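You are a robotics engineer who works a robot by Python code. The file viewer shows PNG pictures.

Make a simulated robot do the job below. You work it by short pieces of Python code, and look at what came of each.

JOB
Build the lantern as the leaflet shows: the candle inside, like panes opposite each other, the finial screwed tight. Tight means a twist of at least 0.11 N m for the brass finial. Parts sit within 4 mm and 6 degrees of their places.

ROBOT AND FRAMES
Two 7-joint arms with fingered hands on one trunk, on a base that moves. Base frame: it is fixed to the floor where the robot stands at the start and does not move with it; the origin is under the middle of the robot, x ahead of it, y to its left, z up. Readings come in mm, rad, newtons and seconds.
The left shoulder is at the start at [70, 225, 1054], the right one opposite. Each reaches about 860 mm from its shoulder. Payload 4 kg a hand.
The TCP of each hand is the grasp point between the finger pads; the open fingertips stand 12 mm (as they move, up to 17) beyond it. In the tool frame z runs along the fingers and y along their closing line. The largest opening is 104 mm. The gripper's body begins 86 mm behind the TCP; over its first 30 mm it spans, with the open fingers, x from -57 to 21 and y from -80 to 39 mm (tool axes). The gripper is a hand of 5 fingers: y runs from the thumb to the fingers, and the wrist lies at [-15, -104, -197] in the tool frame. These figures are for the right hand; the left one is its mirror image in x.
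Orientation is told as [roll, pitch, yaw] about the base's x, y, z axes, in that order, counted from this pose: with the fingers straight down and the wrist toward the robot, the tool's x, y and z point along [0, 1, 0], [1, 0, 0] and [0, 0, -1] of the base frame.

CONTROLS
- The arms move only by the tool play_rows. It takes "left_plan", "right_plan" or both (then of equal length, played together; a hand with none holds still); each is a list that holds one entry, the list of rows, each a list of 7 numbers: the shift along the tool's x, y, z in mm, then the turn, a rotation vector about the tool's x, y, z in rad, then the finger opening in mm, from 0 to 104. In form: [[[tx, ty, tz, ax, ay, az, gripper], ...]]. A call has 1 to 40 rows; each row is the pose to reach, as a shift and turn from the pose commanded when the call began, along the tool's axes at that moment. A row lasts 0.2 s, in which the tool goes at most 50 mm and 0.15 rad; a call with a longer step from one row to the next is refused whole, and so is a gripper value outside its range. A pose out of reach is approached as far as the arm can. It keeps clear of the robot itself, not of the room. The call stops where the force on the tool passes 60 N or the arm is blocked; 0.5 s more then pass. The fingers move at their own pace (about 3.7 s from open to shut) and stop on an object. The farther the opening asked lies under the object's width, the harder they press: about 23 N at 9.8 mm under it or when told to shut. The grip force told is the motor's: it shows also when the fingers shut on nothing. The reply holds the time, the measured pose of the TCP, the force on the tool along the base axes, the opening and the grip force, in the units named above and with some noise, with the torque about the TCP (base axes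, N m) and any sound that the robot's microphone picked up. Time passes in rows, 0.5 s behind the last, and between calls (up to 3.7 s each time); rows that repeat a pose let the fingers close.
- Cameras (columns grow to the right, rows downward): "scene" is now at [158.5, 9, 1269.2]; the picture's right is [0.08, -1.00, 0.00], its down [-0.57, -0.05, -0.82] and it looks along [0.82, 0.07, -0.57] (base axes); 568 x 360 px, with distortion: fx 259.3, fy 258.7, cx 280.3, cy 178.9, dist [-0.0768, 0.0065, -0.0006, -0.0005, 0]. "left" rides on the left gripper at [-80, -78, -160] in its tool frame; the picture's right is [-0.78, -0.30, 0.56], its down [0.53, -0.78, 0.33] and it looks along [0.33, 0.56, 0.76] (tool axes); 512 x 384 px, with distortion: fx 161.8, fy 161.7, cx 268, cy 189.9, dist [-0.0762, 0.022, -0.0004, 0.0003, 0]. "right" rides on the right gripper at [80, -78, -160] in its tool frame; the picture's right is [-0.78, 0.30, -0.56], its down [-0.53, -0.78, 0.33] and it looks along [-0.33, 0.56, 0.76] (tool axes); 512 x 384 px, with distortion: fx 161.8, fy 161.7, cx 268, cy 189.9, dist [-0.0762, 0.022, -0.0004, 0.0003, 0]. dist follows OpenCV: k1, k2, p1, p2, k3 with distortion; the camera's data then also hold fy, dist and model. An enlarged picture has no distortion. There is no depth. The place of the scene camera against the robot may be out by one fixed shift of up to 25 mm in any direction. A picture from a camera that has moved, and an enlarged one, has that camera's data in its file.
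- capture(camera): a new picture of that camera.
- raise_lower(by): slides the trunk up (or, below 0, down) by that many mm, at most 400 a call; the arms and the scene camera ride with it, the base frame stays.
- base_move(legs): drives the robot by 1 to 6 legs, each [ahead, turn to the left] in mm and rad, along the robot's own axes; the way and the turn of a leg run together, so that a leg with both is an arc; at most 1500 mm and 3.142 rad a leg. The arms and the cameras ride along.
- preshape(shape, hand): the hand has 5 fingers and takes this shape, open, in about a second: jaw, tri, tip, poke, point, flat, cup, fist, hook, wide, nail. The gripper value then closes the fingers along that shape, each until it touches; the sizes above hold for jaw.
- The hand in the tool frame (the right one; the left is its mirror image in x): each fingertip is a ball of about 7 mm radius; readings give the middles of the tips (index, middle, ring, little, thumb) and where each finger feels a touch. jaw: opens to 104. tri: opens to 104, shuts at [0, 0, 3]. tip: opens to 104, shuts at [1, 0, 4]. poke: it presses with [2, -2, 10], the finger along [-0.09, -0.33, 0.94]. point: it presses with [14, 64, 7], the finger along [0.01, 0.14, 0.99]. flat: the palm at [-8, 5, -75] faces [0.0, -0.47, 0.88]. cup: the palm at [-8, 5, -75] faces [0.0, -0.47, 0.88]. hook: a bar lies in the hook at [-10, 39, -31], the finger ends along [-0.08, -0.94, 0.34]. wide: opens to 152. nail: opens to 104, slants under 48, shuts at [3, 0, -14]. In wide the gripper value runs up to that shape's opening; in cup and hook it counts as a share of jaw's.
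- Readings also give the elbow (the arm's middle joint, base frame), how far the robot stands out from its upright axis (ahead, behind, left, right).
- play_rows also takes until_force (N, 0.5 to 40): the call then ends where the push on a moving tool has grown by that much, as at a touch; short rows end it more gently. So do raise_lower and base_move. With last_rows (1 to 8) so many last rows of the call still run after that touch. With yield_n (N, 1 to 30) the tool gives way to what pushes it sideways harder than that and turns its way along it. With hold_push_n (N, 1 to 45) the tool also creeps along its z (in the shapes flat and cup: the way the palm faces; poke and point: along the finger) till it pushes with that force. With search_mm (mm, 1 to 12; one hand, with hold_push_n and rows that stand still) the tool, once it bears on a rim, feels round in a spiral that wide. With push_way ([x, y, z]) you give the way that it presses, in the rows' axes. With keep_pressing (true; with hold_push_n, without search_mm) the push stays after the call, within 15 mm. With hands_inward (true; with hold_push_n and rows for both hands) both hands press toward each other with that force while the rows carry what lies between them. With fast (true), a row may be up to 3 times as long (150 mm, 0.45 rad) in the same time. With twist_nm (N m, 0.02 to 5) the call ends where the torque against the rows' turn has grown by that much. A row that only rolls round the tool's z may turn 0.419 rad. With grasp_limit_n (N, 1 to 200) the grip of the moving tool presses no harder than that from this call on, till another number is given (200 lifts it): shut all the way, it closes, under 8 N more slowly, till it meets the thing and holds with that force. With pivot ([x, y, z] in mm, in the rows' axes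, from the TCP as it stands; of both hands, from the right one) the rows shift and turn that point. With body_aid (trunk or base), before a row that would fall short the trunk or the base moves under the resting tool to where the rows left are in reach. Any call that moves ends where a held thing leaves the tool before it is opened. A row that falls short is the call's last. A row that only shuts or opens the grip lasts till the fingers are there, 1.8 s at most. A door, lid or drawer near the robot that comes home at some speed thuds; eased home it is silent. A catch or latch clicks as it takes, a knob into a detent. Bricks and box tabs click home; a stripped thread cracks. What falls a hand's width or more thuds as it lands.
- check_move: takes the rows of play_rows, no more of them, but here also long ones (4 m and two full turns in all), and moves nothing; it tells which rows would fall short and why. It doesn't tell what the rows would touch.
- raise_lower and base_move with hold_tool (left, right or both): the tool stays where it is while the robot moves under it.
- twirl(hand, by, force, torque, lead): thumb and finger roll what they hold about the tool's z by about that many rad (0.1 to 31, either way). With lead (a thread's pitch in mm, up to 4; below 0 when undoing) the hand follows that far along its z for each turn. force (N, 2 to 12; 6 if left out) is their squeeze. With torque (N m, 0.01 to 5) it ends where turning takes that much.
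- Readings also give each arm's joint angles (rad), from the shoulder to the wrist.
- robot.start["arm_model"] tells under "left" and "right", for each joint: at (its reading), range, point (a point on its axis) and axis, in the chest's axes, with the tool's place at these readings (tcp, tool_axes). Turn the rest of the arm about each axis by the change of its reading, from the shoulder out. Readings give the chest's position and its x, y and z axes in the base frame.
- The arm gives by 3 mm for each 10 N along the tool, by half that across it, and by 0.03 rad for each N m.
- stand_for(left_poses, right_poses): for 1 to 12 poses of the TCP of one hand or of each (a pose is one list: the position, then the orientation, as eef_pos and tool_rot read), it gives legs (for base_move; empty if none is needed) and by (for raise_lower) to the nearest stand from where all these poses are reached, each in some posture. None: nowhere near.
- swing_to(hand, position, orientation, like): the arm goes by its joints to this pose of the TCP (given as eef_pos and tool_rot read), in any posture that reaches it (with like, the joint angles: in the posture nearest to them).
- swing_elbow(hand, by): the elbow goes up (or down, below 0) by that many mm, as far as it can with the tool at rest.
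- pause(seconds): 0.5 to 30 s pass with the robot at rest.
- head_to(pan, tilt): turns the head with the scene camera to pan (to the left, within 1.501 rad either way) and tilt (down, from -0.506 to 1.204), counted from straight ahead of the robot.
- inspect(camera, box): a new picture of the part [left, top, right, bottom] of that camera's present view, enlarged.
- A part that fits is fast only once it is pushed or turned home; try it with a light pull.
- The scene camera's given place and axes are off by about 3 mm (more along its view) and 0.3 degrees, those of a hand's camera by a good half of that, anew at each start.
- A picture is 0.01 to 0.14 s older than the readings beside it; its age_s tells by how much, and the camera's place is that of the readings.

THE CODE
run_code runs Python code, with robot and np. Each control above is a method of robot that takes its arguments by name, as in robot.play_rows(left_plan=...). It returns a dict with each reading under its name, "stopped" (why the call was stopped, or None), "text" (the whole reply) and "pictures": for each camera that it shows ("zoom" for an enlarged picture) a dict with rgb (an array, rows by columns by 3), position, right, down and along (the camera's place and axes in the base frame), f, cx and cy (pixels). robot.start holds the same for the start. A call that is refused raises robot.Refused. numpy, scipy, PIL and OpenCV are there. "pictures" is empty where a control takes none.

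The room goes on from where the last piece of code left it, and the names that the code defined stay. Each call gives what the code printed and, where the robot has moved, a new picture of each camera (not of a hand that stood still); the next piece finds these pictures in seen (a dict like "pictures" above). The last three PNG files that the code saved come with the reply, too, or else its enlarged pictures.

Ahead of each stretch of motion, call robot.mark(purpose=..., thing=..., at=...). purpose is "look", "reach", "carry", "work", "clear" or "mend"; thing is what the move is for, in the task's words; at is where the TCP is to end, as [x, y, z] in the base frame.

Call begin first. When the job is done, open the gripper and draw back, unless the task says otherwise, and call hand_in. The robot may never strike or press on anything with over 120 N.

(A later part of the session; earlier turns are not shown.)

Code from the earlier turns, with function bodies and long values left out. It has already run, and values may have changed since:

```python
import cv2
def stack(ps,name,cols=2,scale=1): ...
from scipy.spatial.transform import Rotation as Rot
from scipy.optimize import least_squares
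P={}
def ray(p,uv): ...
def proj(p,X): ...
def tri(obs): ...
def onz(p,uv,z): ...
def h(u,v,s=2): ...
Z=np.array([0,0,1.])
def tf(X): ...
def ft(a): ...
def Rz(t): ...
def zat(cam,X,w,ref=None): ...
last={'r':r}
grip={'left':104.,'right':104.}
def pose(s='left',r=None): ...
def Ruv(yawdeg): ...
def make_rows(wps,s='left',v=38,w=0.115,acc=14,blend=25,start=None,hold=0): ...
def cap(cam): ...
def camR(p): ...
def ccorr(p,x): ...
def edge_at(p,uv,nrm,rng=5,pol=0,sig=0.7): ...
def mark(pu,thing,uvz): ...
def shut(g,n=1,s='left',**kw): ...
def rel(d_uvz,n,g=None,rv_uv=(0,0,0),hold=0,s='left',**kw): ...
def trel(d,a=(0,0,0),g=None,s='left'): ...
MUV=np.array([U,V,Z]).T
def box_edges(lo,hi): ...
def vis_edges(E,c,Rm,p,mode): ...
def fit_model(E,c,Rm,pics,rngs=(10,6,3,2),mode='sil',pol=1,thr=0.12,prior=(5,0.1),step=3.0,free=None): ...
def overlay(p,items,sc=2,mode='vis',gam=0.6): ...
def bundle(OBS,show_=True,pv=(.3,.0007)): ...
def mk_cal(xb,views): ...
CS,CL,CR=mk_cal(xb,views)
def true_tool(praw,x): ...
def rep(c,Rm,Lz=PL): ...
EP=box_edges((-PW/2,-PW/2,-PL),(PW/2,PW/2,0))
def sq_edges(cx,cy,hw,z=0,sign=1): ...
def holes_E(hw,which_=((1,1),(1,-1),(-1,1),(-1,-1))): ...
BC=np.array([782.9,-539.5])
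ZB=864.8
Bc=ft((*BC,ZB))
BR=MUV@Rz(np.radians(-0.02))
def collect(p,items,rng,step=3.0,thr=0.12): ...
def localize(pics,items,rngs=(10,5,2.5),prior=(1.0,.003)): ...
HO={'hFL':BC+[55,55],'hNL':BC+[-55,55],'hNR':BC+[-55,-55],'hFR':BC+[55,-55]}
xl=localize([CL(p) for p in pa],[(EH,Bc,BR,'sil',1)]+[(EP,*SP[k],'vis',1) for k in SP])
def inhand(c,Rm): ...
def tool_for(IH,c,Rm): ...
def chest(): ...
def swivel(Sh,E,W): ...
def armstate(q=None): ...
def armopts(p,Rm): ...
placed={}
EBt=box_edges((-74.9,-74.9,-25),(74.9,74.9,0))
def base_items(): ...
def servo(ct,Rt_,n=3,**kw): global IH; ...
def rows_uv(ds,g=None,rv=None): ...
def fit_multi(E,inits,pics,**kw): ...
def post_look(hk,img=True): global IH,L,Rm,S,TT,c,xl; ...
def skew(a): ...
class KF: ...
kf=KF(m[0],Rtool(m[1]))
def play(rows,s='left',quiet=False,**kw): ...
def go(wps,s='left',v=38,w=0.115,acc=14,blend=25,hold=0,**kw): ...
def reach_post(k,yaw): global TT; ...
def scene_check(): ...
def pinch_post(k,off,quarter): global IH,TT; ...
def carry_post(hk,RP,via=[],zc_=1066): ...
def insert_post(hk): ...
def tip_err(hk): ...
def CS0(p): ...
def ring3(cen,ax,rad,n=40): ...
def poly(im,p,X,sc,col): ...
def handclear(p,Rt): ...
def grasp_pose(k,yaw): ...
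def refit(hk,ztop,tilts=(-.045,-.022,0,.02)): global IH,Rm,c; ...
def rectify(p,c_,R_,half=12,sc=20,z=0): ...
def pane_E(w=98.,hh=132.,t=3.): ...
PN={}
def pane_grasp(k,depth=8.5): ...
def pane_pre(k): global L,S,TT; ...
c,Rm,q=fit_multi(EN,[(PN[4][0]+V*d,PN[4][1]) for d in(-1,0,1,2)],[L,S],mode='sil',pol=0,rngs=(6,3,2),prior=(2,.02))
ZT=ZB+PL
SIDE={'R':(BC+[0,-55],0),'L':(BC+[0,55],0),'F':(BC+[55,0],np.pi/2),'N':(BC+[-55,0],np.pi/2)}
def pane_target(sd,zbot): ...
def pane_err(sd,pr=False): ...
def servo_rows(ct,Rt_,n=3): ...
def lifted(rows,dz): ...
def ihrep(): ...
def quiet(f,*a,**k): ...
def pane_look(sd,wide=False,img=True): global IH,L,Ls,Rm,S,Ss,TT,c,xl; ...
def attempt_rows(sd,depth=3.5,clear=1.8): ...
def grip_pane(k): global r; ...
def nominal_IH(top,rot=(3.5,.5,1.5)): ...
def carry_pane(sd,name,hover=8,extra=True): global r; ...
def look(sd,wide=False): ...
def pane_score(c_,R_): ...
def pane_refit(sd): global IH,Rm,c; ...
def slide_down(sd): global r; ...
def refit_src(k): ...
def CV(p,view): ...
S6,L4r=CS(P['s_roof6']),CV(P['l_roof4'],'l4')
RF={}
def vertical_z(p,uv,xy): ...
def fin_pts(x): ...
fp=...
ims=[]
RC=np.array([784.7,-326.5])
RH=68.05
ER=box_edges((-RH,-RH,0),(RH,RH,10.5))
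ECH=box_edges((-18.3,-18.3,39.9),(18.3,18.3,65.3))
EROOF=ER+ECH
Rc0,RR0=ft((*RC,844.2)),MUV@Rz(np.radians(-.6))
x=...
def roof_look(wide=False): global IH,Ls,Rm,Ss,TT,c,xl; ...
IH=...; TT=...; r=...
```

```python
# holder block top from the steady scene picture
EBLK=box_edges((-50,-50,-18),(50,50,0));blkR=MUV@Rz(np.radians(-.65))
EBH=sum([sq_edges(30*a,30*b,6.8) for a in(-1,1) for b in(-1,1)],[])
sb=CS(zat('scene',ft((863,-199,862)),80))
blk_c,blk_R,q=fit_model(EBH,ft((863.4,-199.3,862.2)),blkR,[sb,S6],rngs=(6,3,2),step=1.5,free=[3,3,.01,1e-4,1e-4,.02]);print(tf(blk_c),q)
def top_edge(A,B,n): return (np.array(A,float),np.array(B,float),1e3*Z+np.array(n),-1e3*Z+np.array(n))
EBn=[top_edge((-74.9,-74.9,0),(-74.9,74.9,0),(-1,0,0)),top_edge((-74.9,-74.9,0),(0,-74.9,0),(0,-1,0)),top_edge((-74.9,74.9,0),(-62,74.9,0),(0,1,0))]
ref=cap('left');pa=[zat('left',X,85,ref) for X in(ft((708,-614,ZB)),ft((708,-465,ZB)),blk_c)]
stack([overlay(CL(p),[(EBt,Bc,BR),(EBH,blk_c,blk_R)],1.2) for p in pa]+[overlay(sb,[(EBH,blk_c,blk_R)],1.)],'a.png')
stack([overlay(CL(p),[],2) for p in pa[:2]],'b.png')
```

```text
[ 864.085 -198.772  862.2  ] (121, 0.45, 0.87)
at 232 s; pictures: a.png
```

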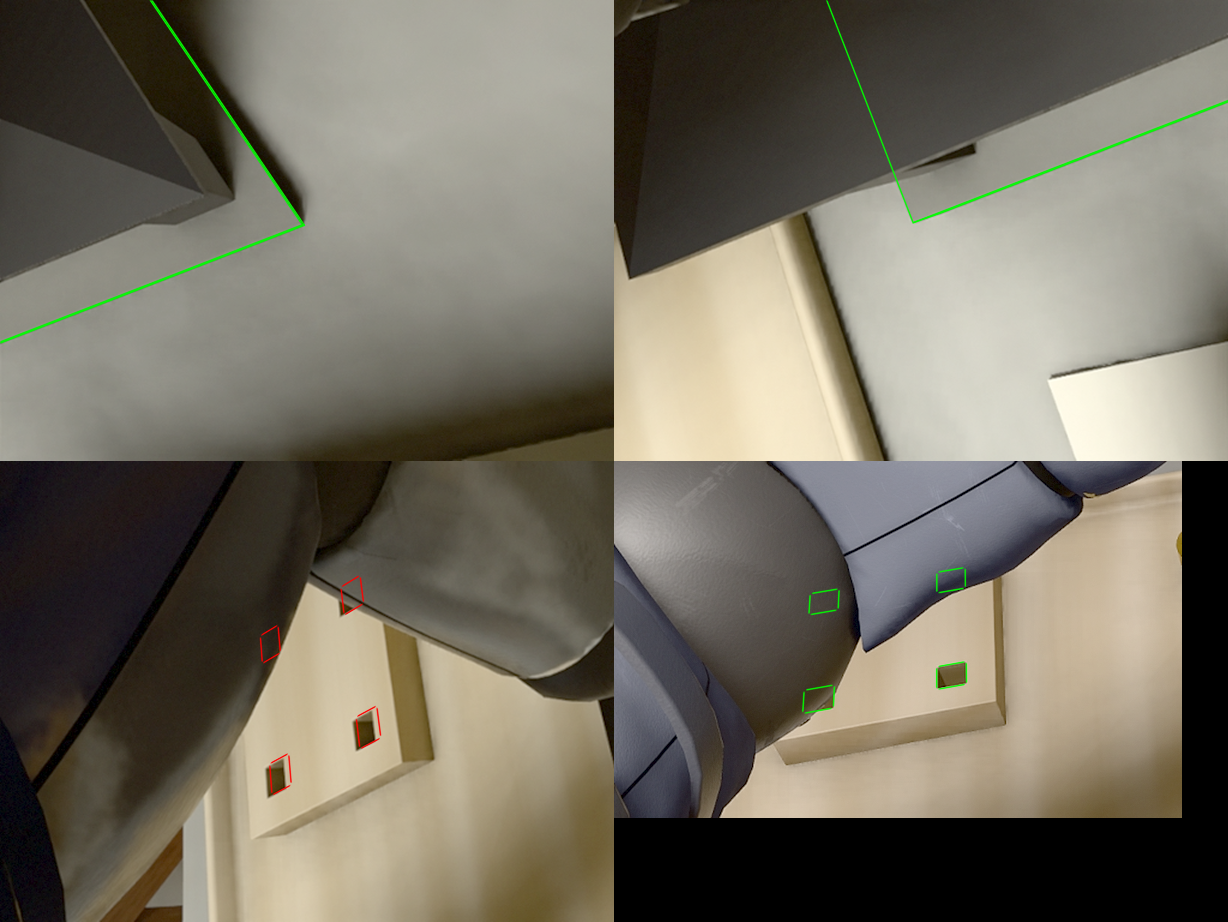

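```python
EBH2=sum([sq_edges(-30,30*b,6.6) for b in(-1,1)],[])
def roof_look(wide=False):
    global TT,xl,Ls,Ss,c,Rm,IH
    p0,Rs=pose();ref=cap('left');refs=cap('scene');c0,R0_=p0+Rs@IH[0],Rs@IH[1]
    pa=[zat('left',X,85,ref) for X in(ft((708,-614,ZB)),ft((708,-465,ZB)),blk_c)]
    xl=localize([CL(p) for p in pa],[(EBn,Bc,BR,'sil',0),(EBH2,blk_c,blk_R,'sil',1)],rngs=(7,4,2),prior=(.6,.002));TT=true_tool(pa[0],xl)
    Ls=[ccorr(CL(p),xl) for p in [zat('left',c0+[0,0,15],190,ref)]];Ss=[CS(zat('scene',c0+[0,0,15],110,refs))]
    c0,R0_=TT[0]+TT[1]@IH[0],TT[1]@IH[1];piv=c0+R0_[:,2]*54
    rs=[(a,b,0) for a in(-.03,0,.03) for b in(-.03,0,.03)] if wide else [(0,0,0)]
    inits=[]
    for a in rs:
        for y in(-.02,0,.02):
            R_=Rot.from_rotvec(ft((a[0],a[1],y))).as_matrix()@R0_;inits.append((piv-R_[:,2]*54,R_))
    c,Rm,q=fit_multi(ER,inits,Ls+Ss,mode='sil',pol=0,rngs=(7,4,2.5,1.5),prior=(2,.03));print(q);IH=inhand(c,Rm)
    print('roof off',(tf(c)-np.r_[BC,ZT]).round(2),'rot',np.degrees(Rot.from_matrix(MUV.T@Rm).as_rotvec()).round(2),'in hand',IH[0].round(2))
    stack([overlay(p,[(EROOF,c,Rm)]+[(EP,*placed[k]) for k in('hNR','hNL')],1.5,gam=.6,mode='vis') for p in(Ls[0],Ss[0])],'a.png');return q
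IH=(np.array([-1.2,.4,57.4]),Ruv(0).T@MUV)
q=roof_look(True)
```

```text
loc [-0.3   0.33  2.02] [0.6 3.1 1. ] 86 0.28 0.87
(351, 0.32, 0.98)
roof off [ 0.67  1.14 10.9 ] rot [ 0.82 -0.14 -0.02] in hand [ 0.96  1.6  55.04]
at 232 s; pictures: a.png
```

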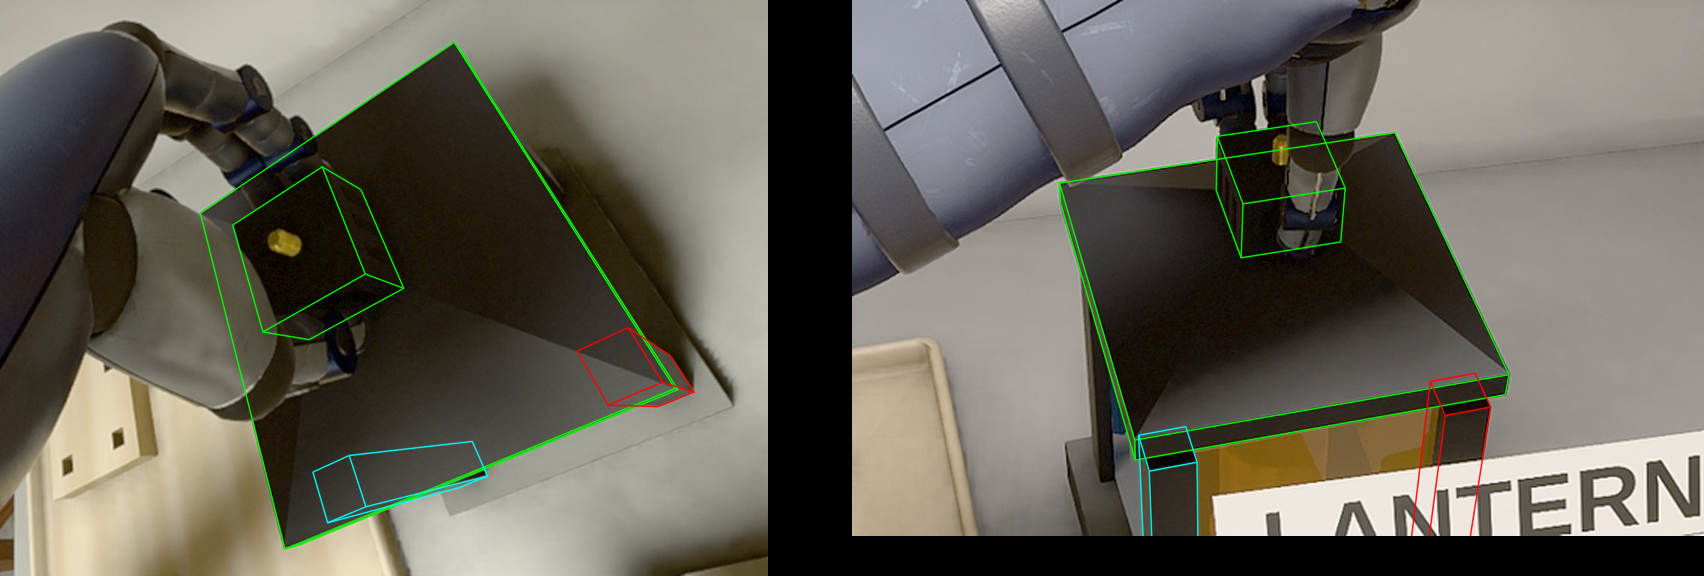

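```python
RT=BC+[-0.15,0.2]
r=play(servo_rows(ft((*RT,ZT+2.8)),BR,4));q=roof_look()
e=tf(c)-np.r_[RT,ZT]
if q[2]>.9 and np.abs(e[:2]).max()<2 and e[2]>1:
    r=play(rows_uv([(-e[0]*.9,-e[1]*.9,-z) for z in (0.5,2,4,6,8,10,12,14,16)]),until_force=5);q=roof_look()
```

```text
t 232.8 pos [950.0, 0.5, 1059.8] uv [ 782.3 -539.  1059.8] rot [-0.011, 0.002, 0.6] F [0.2, 0.6, -0.6] T [0.0, 0.04, -0.02] gap 32.7 grip 14.0 stop None
    ['left_touch: [[-9.5, 19.2, 3.4], [8.1, 18.9, 3.6], -, -, [-0.6, -18.9, 2.9]]', "left joints allow a turn about the tool's z of: [2.793, -0.524]"]
loc [-0.22 -0.08  1.76] [2.7 1.3 0.3] 86 0.41 0.93
(352, 0.32, 0.96)
roof off [-0.47  1.07  2.7 ] rot [-0.04 -0.13 -0.03] in hand [ 1.05 -1.3  56.08]
t 235.3 pos [950.7, -0.9, 1049.3] uv [ 782.  -540.6 1049.3] rot [-0.011, 0.0, 0.6] F [0.3, 0.1, 0.6] T [0.0, -0.01, -0.01] gap 33.1 grip 13.9 stop stopped in row 9 (left hand): the force on the tool changed by as much as was asked; the commanded pose now lies on the row's line, as far along as the tool got
    ['left_touch: [[-8.7, 19.1, 4.1], [8.1, 18.3, 4.5], -, -, [0.2, -18.5, 2.8]]', "left joints allow a turn about the tool's z of: [2.793, -1.92]", "stopped in row 9 (left hand): the force on the tool changed by as much as was asked; the commanded pose now lies on the row's line, as far along as the tool got"]
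    innov [ 0.548 -0.646  5.504  0.004  0.    -0.001]
loc [-0.25  0.55  1.96] [-0.6  3.2 -0.1] 84 0.35 0.88
(349, 0.3, 0.96)
roof off [-0.06 -0.69 -7.85] rot [-0.02 -0.3   0.12] in hand [ 0.44  0.46 55.45]
at 235 s; pictures: scene, left, a.png
```

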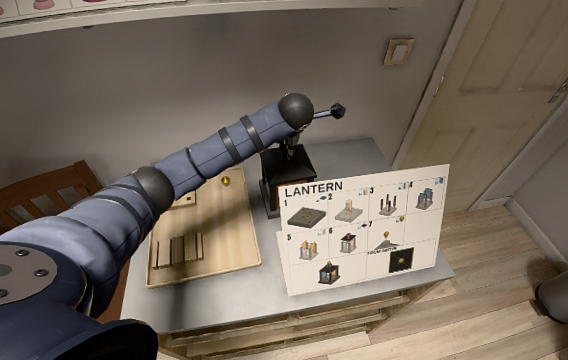

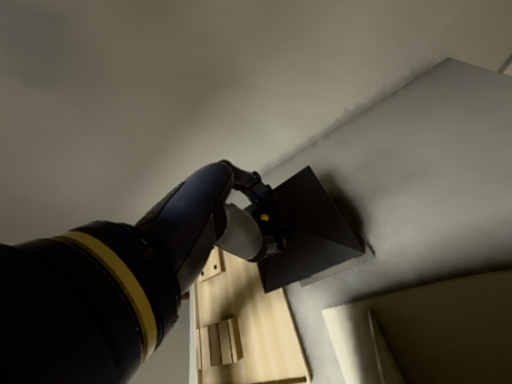

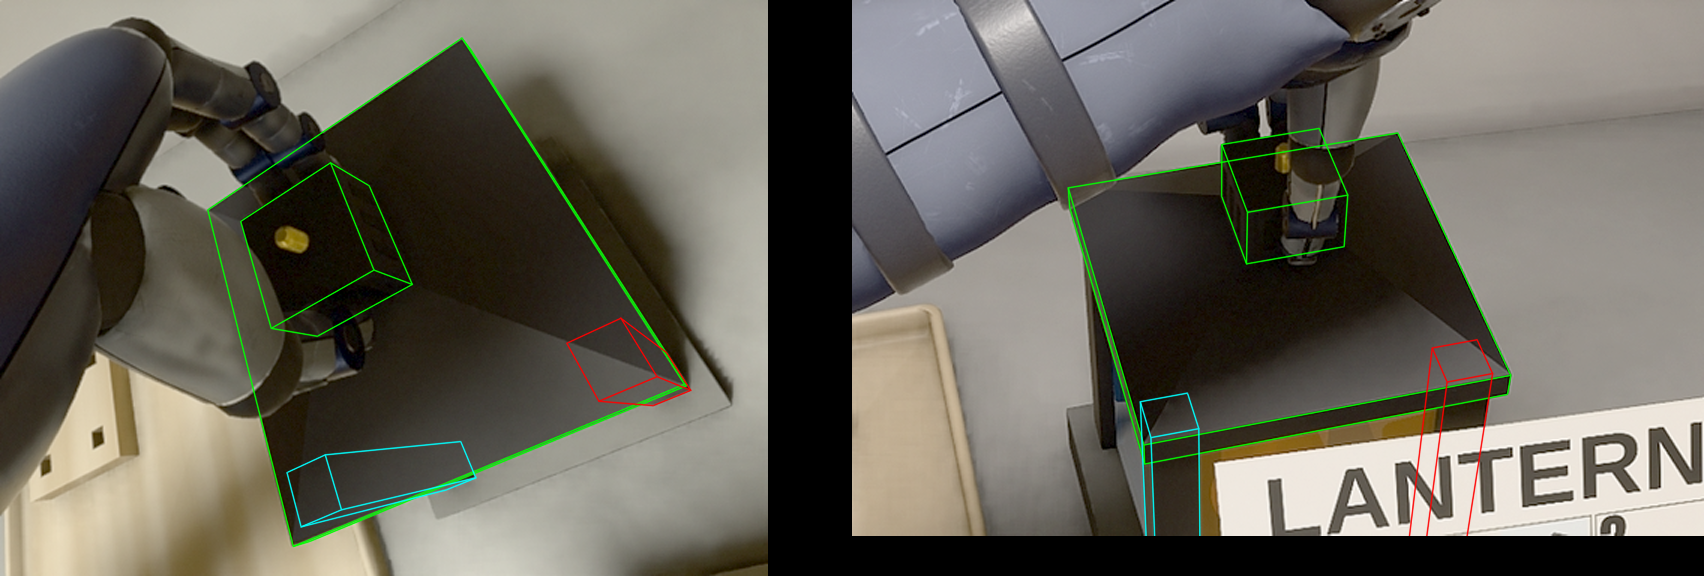

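```python
roofP=(c.copy(),Rm.copy())
FC=np.array([880.7,-354.2])
mark('clear','roof',(*BC,1105))
r=shut(54,1)
if r['left_finger_gap']>48:
    up=kf.p.copy();up[2]=1105
    r=go([(up,None,56),(ft((795,-490,1108)),Ruv(-12),60)],acc=10)
    mark('reach','finial',(*FC,868))
    r=robot.preshape(shape='tip',hand='left');last['r']=r;grip['left']=46.
    wps=[(ft((*FC,1095)),Ruv(-60),46),(ft((*FC,905)),Ruv(-65),46)]
    t=robot.check_move(left_plan=[make_rows(wps+[(ft((*FC,866)),None,46)],start=(kf.p,kf.R),acc=9,blend=35)])['text'];print(t[:200])
    if t.startswith('every row'): r=go(wps,acc=9,blend=35);armstate();print(r['left_fingertips'])
    sr=CS(zat('scene',roofP[0]+[0,0,15],110));c1,R1,q=fit_model(EROOF,*roofP,[sr],mode='vis',pol=0,rngs=(5,3,1.5),free=[1,1,.3,.01,.01,.01]);print(q,tf(c1)-np.r_[BC,ZT],np.degrees(Rot.from_matrix(MUV.T@R1).as_rotvec()))
    P['s_stud']=zat('scene',c1+[0,0,68],60)
    stack([overlay(sr,[(EROOF,c1,R1)],1.3),overlay(P['s_stud'],[],1.3)],'b.png')
    P['t']=zat('left',ft((*FC,875)),95);P['t2']=zat('scene',ft((*FC,880)),70);stack([P['t'],P['t2']],'a.png',2,1.4)
```

```text
t 236.8 pos [949.8, -0.1, 1048.0] uv [ 781.8 -539.4 1048. ] rot [-0.011, 0.002, 0.6] F [-0.1, -0.1, -0.1] T [-0.03, 0.01, -0.07] gap 53.2 grip 0.0 stop None
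    ['left_mean force: [0.3, 0.05, 0.42]', "left joints allow a turn about the tool's z of: [2.793, -1.92]"]
t 238.8 pos [931.8, 47.9, 1105.7] uv [ 794.2 -489.7 1105.7] rot [-0.004, 0.003, 0.393] F [0.9, 0.0, -0.2] T [-0.04, 0.01, 0.0] gap 58.3 grip 0.1 stop None
    ["left joints allow a turn about the tool's z of: [2.793, -2.269]"]
every row is in reach
left fingertips at the last pose, as now bent (base frame): [[976.0, 179.0, 864.0], [927.0, 219.0, 908.0], [933.0, 234.0, 922.0], [938.0, 245.0, 928.0], [875.0, 239.0, 863.0]]
t 243.6 pos [926.0, 208.5, 904.4] uv [ 880.6 -354.2  904.4] rot [-0.002, 0.001, -0.525] F [0.9, 0.2, -0.1] T [0.01, 0.04, 0.0] gap 44.8 grip 0.0 stop None
    ["left joints allow a turn about the tool's z of: [0.698, -2.618]"]
q [ 0.456  0.911 -0.45   1.047  1.442 -0.848 -0.747] swivel 68 elbow [ 590. -100. 1176.] leaf 310 shelf 270 chest [ 296.6 -197.  1355.3]
[[-0.3, 28.8, 3.6], [8.4, -4.4, -46.9], [25.1, -8.3, -54.9], [35.4, -8.3, -60.8], [-0.3, -31.2, 3.1]]
(366, 0.23, 0.94) [-0.721 -0.386 -6.903] [-0.194 -0.137  0.06 ]
at 244 s; pictures: scene, left, b.png, a.png
```

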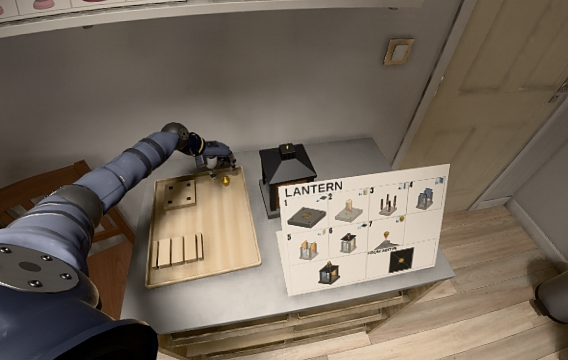

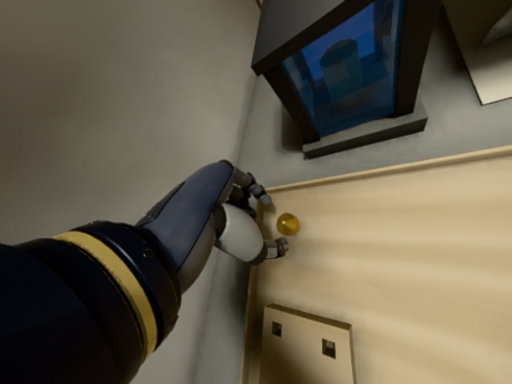

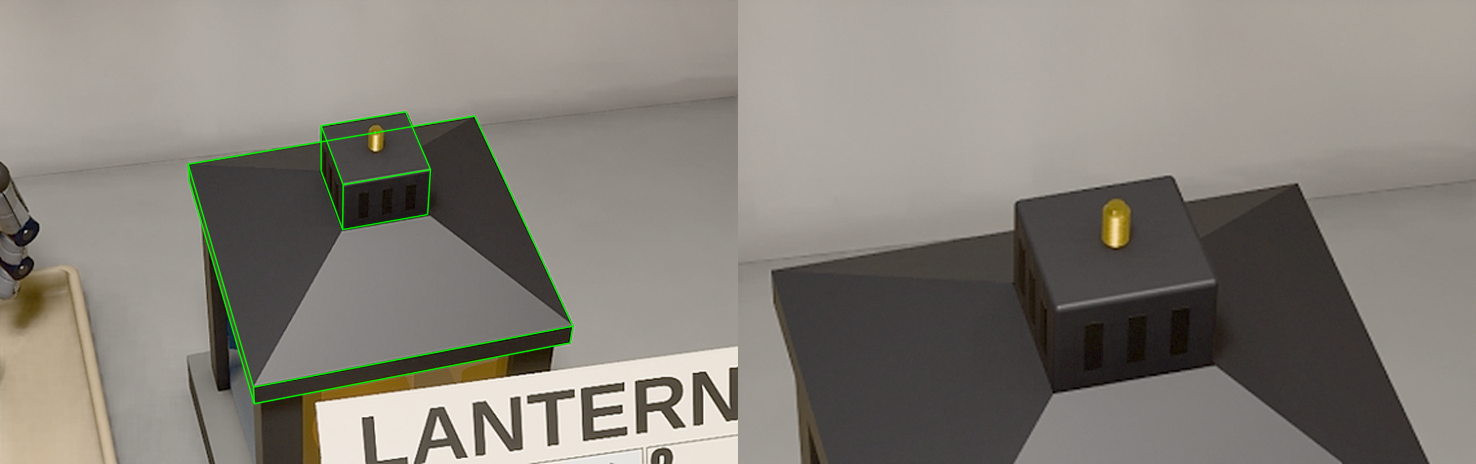

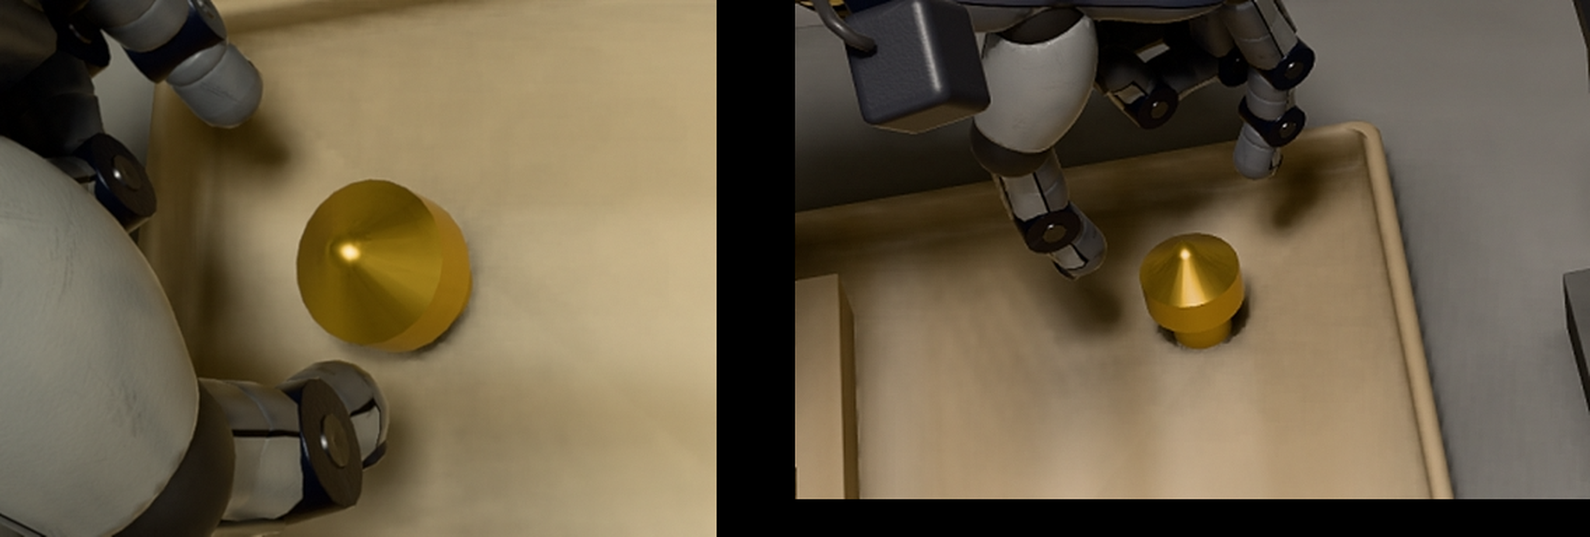

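```python
NA=72;CSN=np.c_[np.cos(np.linspace(0,2*np.pi,NA,endpoint=False)),np.sin(np.linspace(0,2*np.pi,NA,endpoint=False))]
def fin_model(d):
    r1,z1,z2,z3,r0=d;ring=lambda r_,z_:np.c_[r_*CSN,np.full(NA,z_)]
    return np.vstack([ring(r0,0),ring(r0,z1),ring(r1,z1),ring(r1,z2),ring(1.5,z3)])
def gold(p):
    if '_g' not in p:
        im=cv2.GaussianBlur(p['rgb'].astype(np.float32),(0,0),.6);g=np.clip(im[...,0]*.5+im[...,1]*.5-im[...,2]*1.75,0,None)
        p['_g']={'rgb':p['rgb'],'_f':np.dstack([np.sqrt(g+8)]*3)}
    return p['_g']
def fin_contour(p,c_,R_,d):
    M=fin_model(d);uv=proj(p,c_+M@R_.T).astype(np.float32);out=[]
    groups=[np.arange(2*NA),np.arange(2*NA,5*NA)];hulls=[g[cv2.convexHull(uv[g],returnPoints=False)[:,0]] for g in groups]
    for k,hl in enumerate(hulls):
        cen=uv[hl].mean(0)
        for i,j in zip(hl,np.roll(hl,-1)):
            Ln=np.linalg.norm(uv[j]-uv[i])
            if Ln<.7: continue
            n=max(1,int(Ln/3.5));tg=(uv[j]-uv[i])/Ln;nr=np.array([-tg[1],tg[0]],float)
            if nr@(uv[i]-cen)<0: nr=-nr
            for t in(np.arange(n)+.5)/n:
                q=uv[i]*(1-t)+uv[j]*t
                if cv2.pointPolygonTest(uv[hulls[1-k]],(float(q[0]),float(q[1])),True)<-2: out.append((i,j,t,q.astype(float),nr))
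    return out
def fit_fin(c0,R0_,d0,pics,pw,rngs=(8,4,2)):
    x=np.zeros(11);pw=np.array(pw,float)
    PR=lambda x:(c0+MUV@x[:3],Rot.from_rotvec(MUV@x[3:6]).as_matrix()@R0_,d0+x[6:])
    for it,rng in enumerate(rngs):
        D=[]
        for p in pics:
            dd=[]
            for i,j,t,q,nr in fin_contour(p,*PR(x)):
                e,m=edge_at(gold(p),q,nr,rng,-1)
                if m>.3 and abs((e-q)@nr)<rng-.2:
                    e2,m2=edge_at(p,e,nr,1.25);dd.append(np.r_[i,j,t,e2 if m2>.3 else e,nr])
            if dd: D.append((p,np.array(dd)))
        def res(x):
            c_,R_,d=PR(x);M=c_+fin_model(d)@R_.T;o=[]
            for p,dd in D:
                X=M[dd[:,0].astype(int)]*(1-dd[:,2:3])+M[dd[:,1].astype(int)]*dd[:,2:3];o.append(((proj(p,X)-dd[:,3:5])*dd[:,5:7]).sum(1))
            return np.concatenate(o+[x/pw*.25]*4)
        sol=least_squares(res,x,loss='cauchy',f_scale=max(rng/5,.5),x_scale=pw);x=sol.x
    e=np.abs(sol.fun[:-44]);return (*PR(x),(len(e),float(np.median(e).round(2)),float(np.mean(e<1).round(2))))
def fin_over(p,c_,R_,sc=2,extra=[]):
    im=overlay(p,extra,sc,gam=.8)
    for i,j,t,q,nr in fin_contour(p,c_,R_,FD): cv2.circle(im,tuple(np.round((q+.5)*sc-.5).astype(int).tolist()),1,(0,80,255),-1)
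    return im
S=CS(P['t2']);L=CL(P['t'])
Fc,FR_,FD,q=fit_fin(ft((*FC,844.2)),MUV,np.array([15,14.5,26.8,37.5,8.7]),[S]+fp[:2]+fp[3:5],[2,2,1e-3,1e-5,1e-5,1e-5,1,2,2,1,1],(4,3,2));print(tf(Fc),FD,q)
c1,R1,_,q=fit_fin(Fc,MUV,FD,[L],[2,2,.3,1e-5,1e-5,1e-5]+[1e-4]*5);p0,Rs=pose();print(q,tf(c1),Rs.T@(c1-p0))
stack([fin_over(L,c1,R1,1.4),fin_over(S,Fc,MUV,1.4)],'a.png')
```

```text
[ 881.103 -354.44   844.2  ] [14.767 14.372 26.823 37.989  8.966] (409, 0.24, 0.98)
(82, 0.21, 0.99) [ 880.297 -354.616  844.869] [-0.35   0.298 59.532]
at 244 s; pictures: a.png
```

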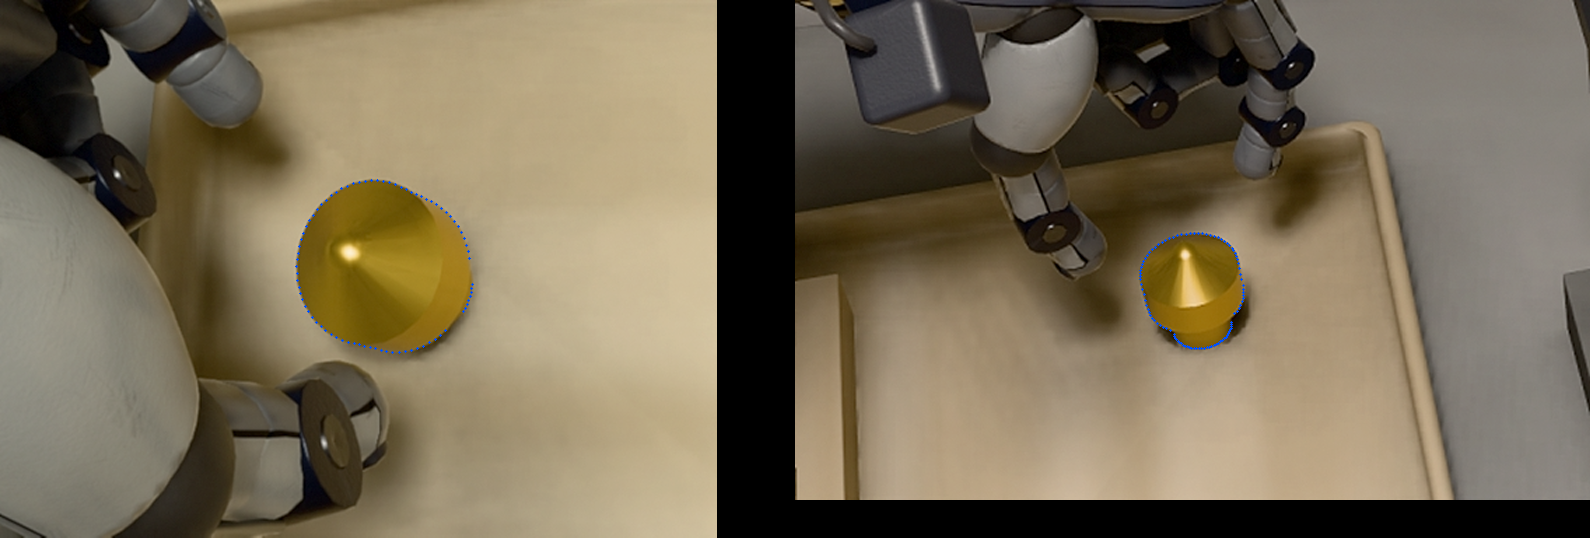

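```python
roofP=(c1_:=None) or fit_model(EROOF,*roofP,[sr],mode='vis',pol=0,rngs=(5,3,1.5),free=[1,1,.1,.003,.003,.01])[:2]
CH=roofP[0]+roofP[1][:,2]*65.3;print('chimney top',tf(CH))
ps=CS(P['s_stud']);print('stud top',tf(onz(ps,h(1116-738,208,1.3),CH[2]+9.2)))
r=play([[-.1,.9*min(z/20,1),z,0,0,0,44.] for z in(5,14,24,32,35.2)])
L=CL(zat('left',ft((*FC,865)),95));c1,R1,_,q=fit_fin(Fc,MUV,FD,[L],[2,2,.3,1e-5,1e-5,1e-5]+[1e-4]*5);p0,Rs=pose();o=Rs.T@(c1-p0);print(q,o)
def fin_look(tilt=.05):
    global TT,xl,L,S,c,Rm,IH
    p0,Rs=pose();ref=cap('left');refs=cap('scene')
    pa=[zat('left',roofP[0]+[0,0,15],180,ref),zat('left',p0-[0,0,12],85,ref)]
    xl=localize([CL(p) for p in pa],[(ER,*roofP,'sil',1),(ECH,*roofP,'vis',0)],rngs=(8,4,2),prior=(.6,.002));TT=true_tool(pa[0],xl)
    L=ccorr(CL(pa[1]),xl);S=CS(zat('scene',p0-[0,0,18],60,refs))
    c,Rm,_,q=fit_fin(TT[0]+TT[1]@IH[0],TT[1]@IH[1],FD,[L,S],[2,2,2,tilt,tilt,1e-5]+[1e-4]*5,(14,8,4,2));IH=inhand(c,Rm)
    print(q,'foot off',(tf(c-CH)).round(2),'axis',np.degrees(tf(Rm[:,2])[:2]).round(2),'in hand',IH[0].round(2),'head',(IH[0]+IH[1][:,2]*20.6).round(2))
    stack([fin_over(p,c,Rm,1.5,[(EROOF,*roofP)]) for p in(L,S)],'a.png');return q
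if np.linalg.norm(r['left_contact_force'])<2.5 and np.abs(o-[0,-.5,24]).max()<3:
    d=[float(o[0]+.3),float(o[1]+.7),float(o[2]-24),0,0,0]
    r=play([d+[40.]]+[d+[15.]]*5,grasp_limit_n=11);print(r['left_fingertips'])
    if r['left_grip_force']<9: r=shut(15,3)
    IH=(np.array([0,-.5,24.]),pose()[1].T@MUV)
    if sum(t is not None for t in r['left_touch'])==2 and r['left_grip_force']>8:
        pt,Rt=tool_for(IH,CH+[0,0,26],MUV);mark('carry','finial',tf(pt-[0,0,20]));print(handclear(pt,Rt))
        up=kf.p.copy();up[2]=1000;v2=ft((835,-400,pt[2]))
        r=go([(up,None,None),(v2,None,None),(pt,Rt,None),(pt-[0,0,10],None,None)],v=32,acc=7,blend=35);armstate();print(r['left_fingertips'])
        q=fin_look()
```

```text
chimney top [ 782.01  -539.668 1058.208]
stud top [ 782.12  -539.799 1067.408]
t 244.9 pos [926.9, 209.2, 869.1] uv [ 881.8 -354.1  869.1] rot [-0.002, 0.001, -0.525] F [-0.1, 0.3, -0.7] T [0.01, 0.02, -0.01] gap 44.4 grip 0.0 stop None
    ["left joints allow a turn about the tool's z of: [0.524, -2.618]"]
(96, 0.2, 0.99) [-1.111 -0.148 22.186]
t 246.6 pos [926.1, 207.1, 870.0] uv [ 879.9 -355.4  870. ] rot [-0.002, 0.003, -0.525] F [-1.4, 1.3, -0.3] T [-0.01, 0.01, -0.01] gap 28.8 grip 11.1 stop None
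    ['left_mean force: [-0.84, 0.45, -0.18]', 'left_touch: [[0.5, 14.5, 2.7], -, -, -, [0.2, -15.3, 2.6]]', "left joints allow a turn about the tool's z of: [0.524, -2.443]"]
[[0.0, 17.3, 2.9], [8.4, -4.9, -56.4], [25.0, -7.1, -62.9], [35.4, -7.5, -68.9], [0.5, -22.0, 2.1]]
{'neck': 166, 'cam': 160, 'thumb': 135, 'shelf': 82, 'camshelf': 167}
t 250.9 pos [950.5, -0.9, 1099.4] uv [ 781.9 -540.5 1099.4] rot [-0.001, 0.003, -0.525] F [-0.6, -0.1, 0.1] T [0.0, 0.02, 0.0] gap 28.6 grip 11.3 stop None
    ['left_touch: [[-0.3, 13.7, 2.7], -, -, -, [-0.1, -15.0, 2.3]]', "left joints allow a turn about the tool's z of: [1.745, -2.967]"]
q [ 0.831  0.822 -0.635  1.595  1.025 -1.246  0.082] swivel 57 elbow [ 630. -168. 1210.] leaf 225 shelf 125 chest [ 296.8 -197.1 1355.6]
[[-0.2, 18.4, 3.7], [9.0, -1.4, -59.4], [24.5, -4.8, -66.2], [36.9, -7.2, -70.1], [0.5, -22.0, 2.1]]
loc [ 0.4  -0.73 -1.19] [-0.8  0.8  0.5] 270 0.45 0.74
(185, 0.51, 0.71) foot off [ 0.89  0.45 13.97] axis [ 1.16 -2.21] in hand [ 2.61 -0.19 28.05] head [2.62 0.61 7.47]
at 251 s; pictures: scene, left, a.png
```

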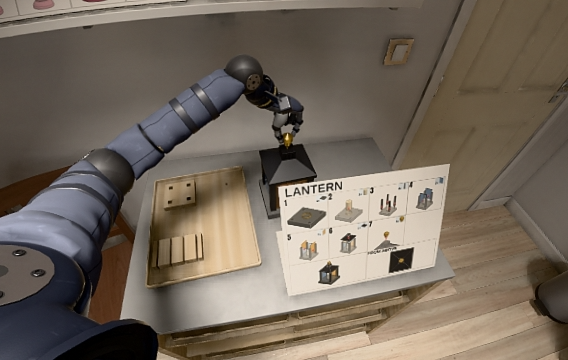

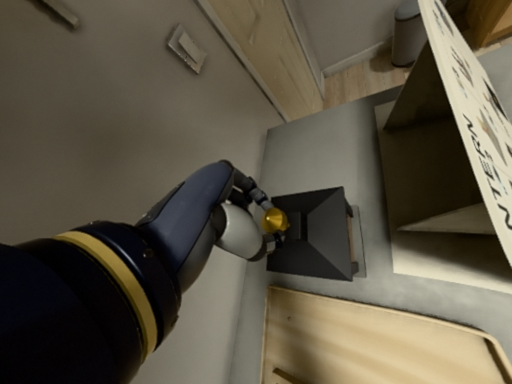

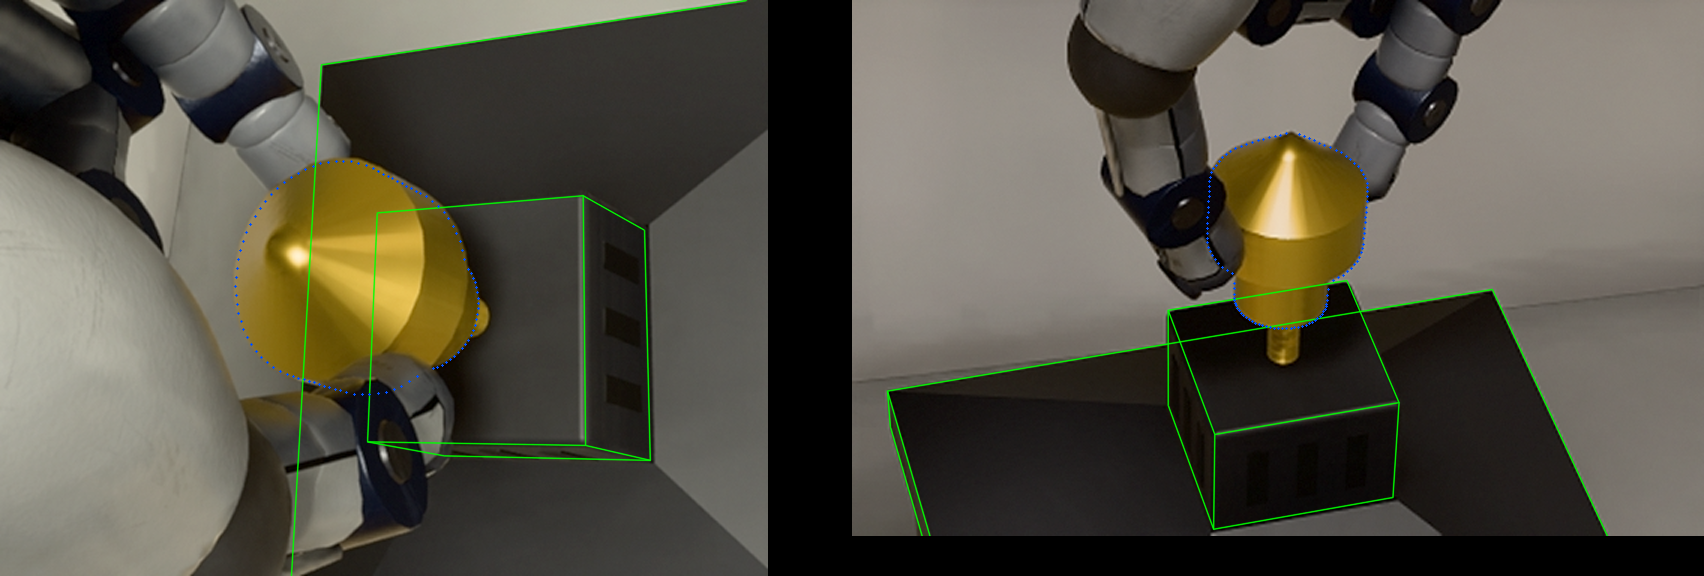

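```python
def fin_refine():
    global c,Rm,IH,L,TT
    dv=CH-np.array(L['position']);dv/=np.linalg.norm(dv);out=[]
    for k in(-2,0,2,3,4,5,6,8):
        L2=dict(L);L2['position']=np.array(L['position'])+dv*k
        c_,R_,_,q=fit_fin(c,Rm,FD,[L2,S],[2,2,2,.08,.08,1e-5]+[1e-4]*5,(5,3,2));out.append((q[1]-.3*q[2],k,L2,c_,R_,q))
        print(k,q,tf(c_-CH).round(2),np.degrees(tf(R_[:,2])[:2]).round(2))
    _,k,L,c,Rm,q=min(out,key=lambda o:o[0]);TT=(TT[0]+dv*k,TT[1]);IH=inhand(c,Rm)
    print('best',k,q,'foot off',(tf(c-CH)).round(2),'axis',np.degrees(tf(Rm[:,2])[:2]).round(2),'in hand',IH[0].round(2),'head',(IH[0]+IH[1][:,2]*20.6).round(2))
    stack([fin_over(p,c,Rm,1.5,[(EROOF,*roofP)]) for p in(L,S)],'a.png');return q
q=fin_refine()
```

```text
-2 (180, 0.57, 0.75) [ 0.78  0.35 13.66] [ 3.76 -2.62]
0 (184, 0.47, 0.72) [ 0.88  0.45 13.93] [ 1.41 -2.33]
2 (178, 0.49, 0.76) [ 0.87  0.53 14.12] [-0.22 -2.22]
3 (170, 0.49, 0.71) [ 1.18  0.46 13.91] [-1.17 -2.06]
4 (162, 0.56, 0.73) [ 1.37  0.43 13.87] [-2.35 -1.65]
5 (156, 0.59, 0.71) [ 1.3   0.43 14.09] [-3.24 -1.06]
6 (145, 0.73, 0.68) [ 1.32  0.39 14.21] [-4.39 -0.47]
8 (145, 0.4, 0.74) [ 0.71  0.55 14.29] [ 0.12 -1.39]
best 8 (145, 0.4, 0.74) foot off [ 0.71  0.55 14.29] axis [ 0.12 -1.39] in hand [-0.29 -3.07 20.73] head [-0.49 -2.69  0.14]
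at 251 s; pictures: a.png
```

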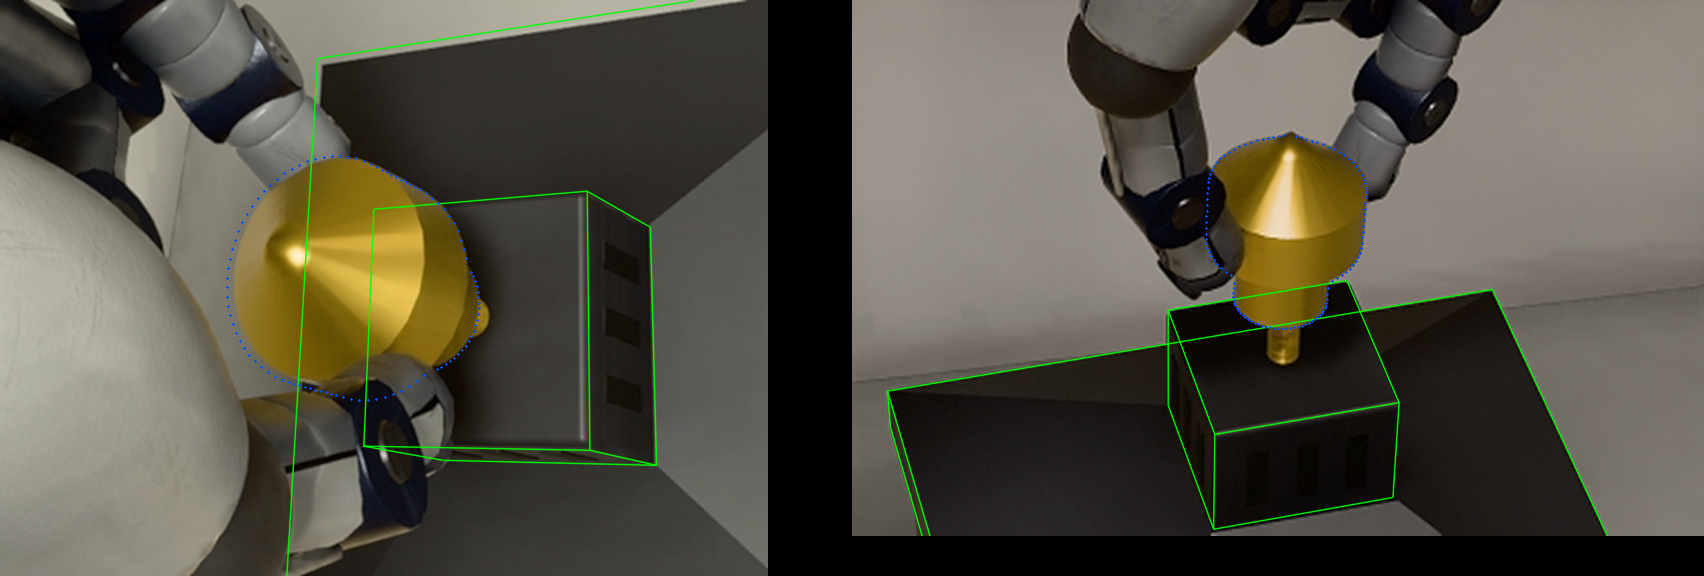

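```python
def fin_look2(k=2):
    global c,Rm,IH,L,TT
    quiet(fin_look)
    dv=CH-np.array(L['position']);dv/=np.linalg.norm(dv);L=dict(L);L['position']=np.array(L['position'])+dv*k;TT=(TT[0]+dv*k,TT[1])
    c,Rm,_,q=fit_fin(c,Rm,FD,[L,S],[2,2,2,.08,.08,1e-5]+[1e-4]*5,(5,3,2));IH=inhand(c,Rm)
    print(q,'foot off',(tf(c-CH)).round(2),'axis',np.degrees(tf(Rm[:,2])[:2]).round(2),'in hand',IH[0].round(2),'head',(IH[0]+IH[1][:,2]*20.6).round(2))
    stack([fin_over(p,c,Rm,1.5,[(EROOF,*roofP)]) for p in(L,S)],'a.png');return q
IH=(np.array([1,-.5,25.]),pose()[1].T@MUV)
q=fin_look2()
def upright(R_):
    ax=np.cross(R_[:,2],Z);return Rot.from_rotvec(ax).as_matrix()@R_
r=play(servo_rows(CH+[0,0,11.6],upright(Rm),3));q=fin_look2()
```

```text
(178, 0.51, 0.72) foot off [ 0.96  0.52 14.07] axis [-0.37 -2.25] in hand [ 2.03 -0.91 26.24] head [ 1.55 -0.33  5.65]
t 251.8 pos [950.3, -0.4, 1095.6] uv [ 782.  -540.  1095.6] rot [-0.028, -0.026, -0.522] F [-0.6, 0.1, -0.3] T [-0.01, -0.02, -0.02] gap 28.1 grip 11.0 stop None
    ['left_touch: [[-0.2, 13.9, 2.9], -, -, -, [1.3, -15.3, 2.1]]', "left joints allow a turn about the tool's z of: [1.745, -3.142]"]
(187, 0.44, 0.83) foot off [ 0.71  0.08 10.99] axis [0.62 0.17] in hand [ 1.53 -0.12 24.98] head [1.19 0.42 4.39]
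at 252 s; pictures: scene, a.png
```

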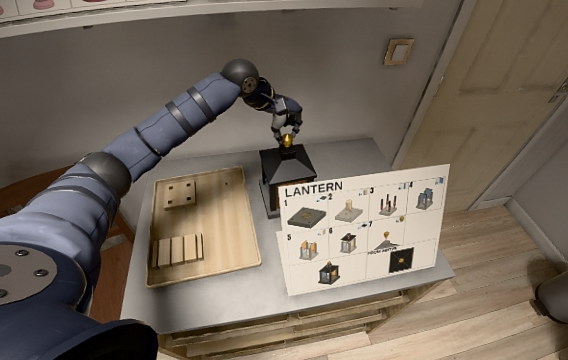

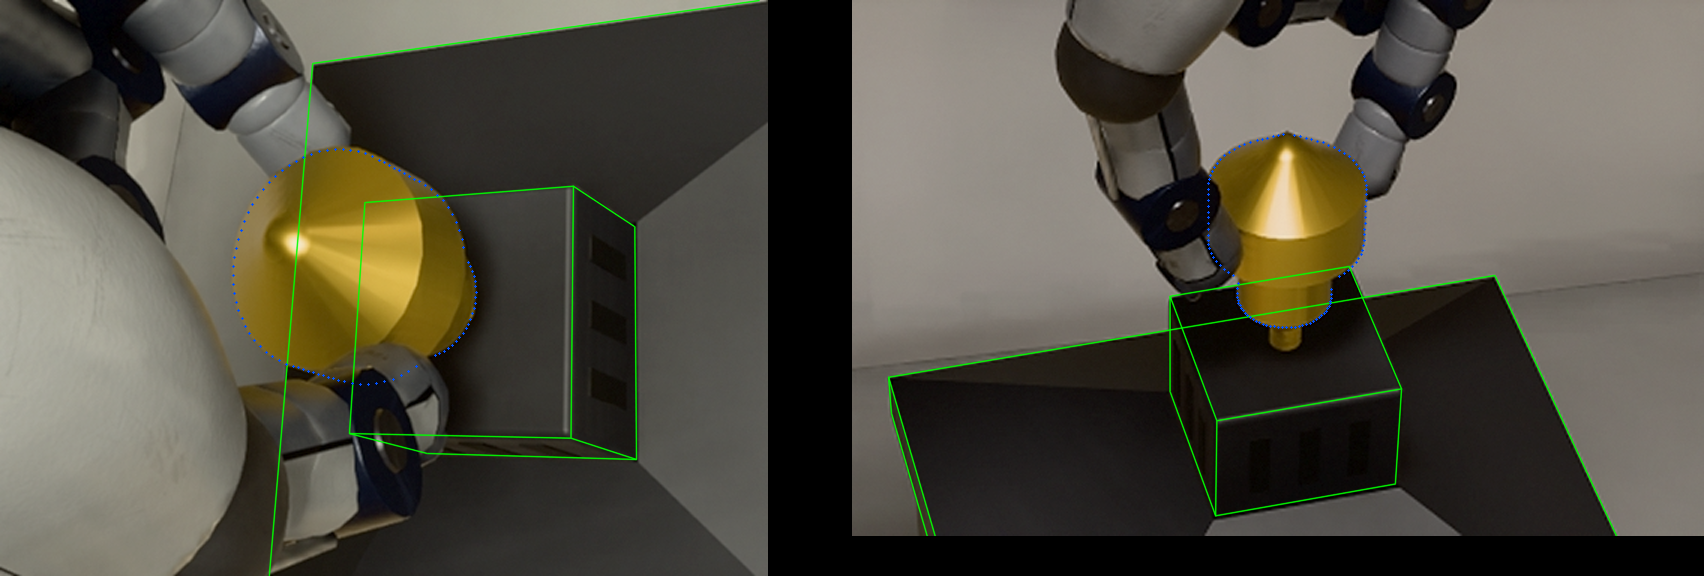

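```python
r=play(rows_uv([(-.6,-.1,-z) for z in (0.4,1.4,2.4,3.4,4.4,5.4,6.4,7.4,8.4,9.4)]),until_force=2.5);q=fin_look2()
```

```text
t 254.0 pos [948.9, -0.7, 1088.6] uv [ 780.7 -539.4 1088.6] rot [-0.028, -0.026, -0.522] F [0.3, 0.5, 0.8] T [0.02, 0.05, -0.01] gap 28.0 grip 10.9 stop None
    ['left_touch: [[-0.3, 13.6, 3.1], -, -, -, [1.2, -14.9, 2.1]]', "left joints allow a turn about the tool's z of: [1.745, -1.571]"]
(190, 0.64, 0.66) foot off [ 0.97 -0.41  2.27] axis [ 0.69 -1.21] in hand [ 2.37  0.17 25.85] head [1.82 1.11 5.28]
at 254 s; pictures: scene, left, a.png
```

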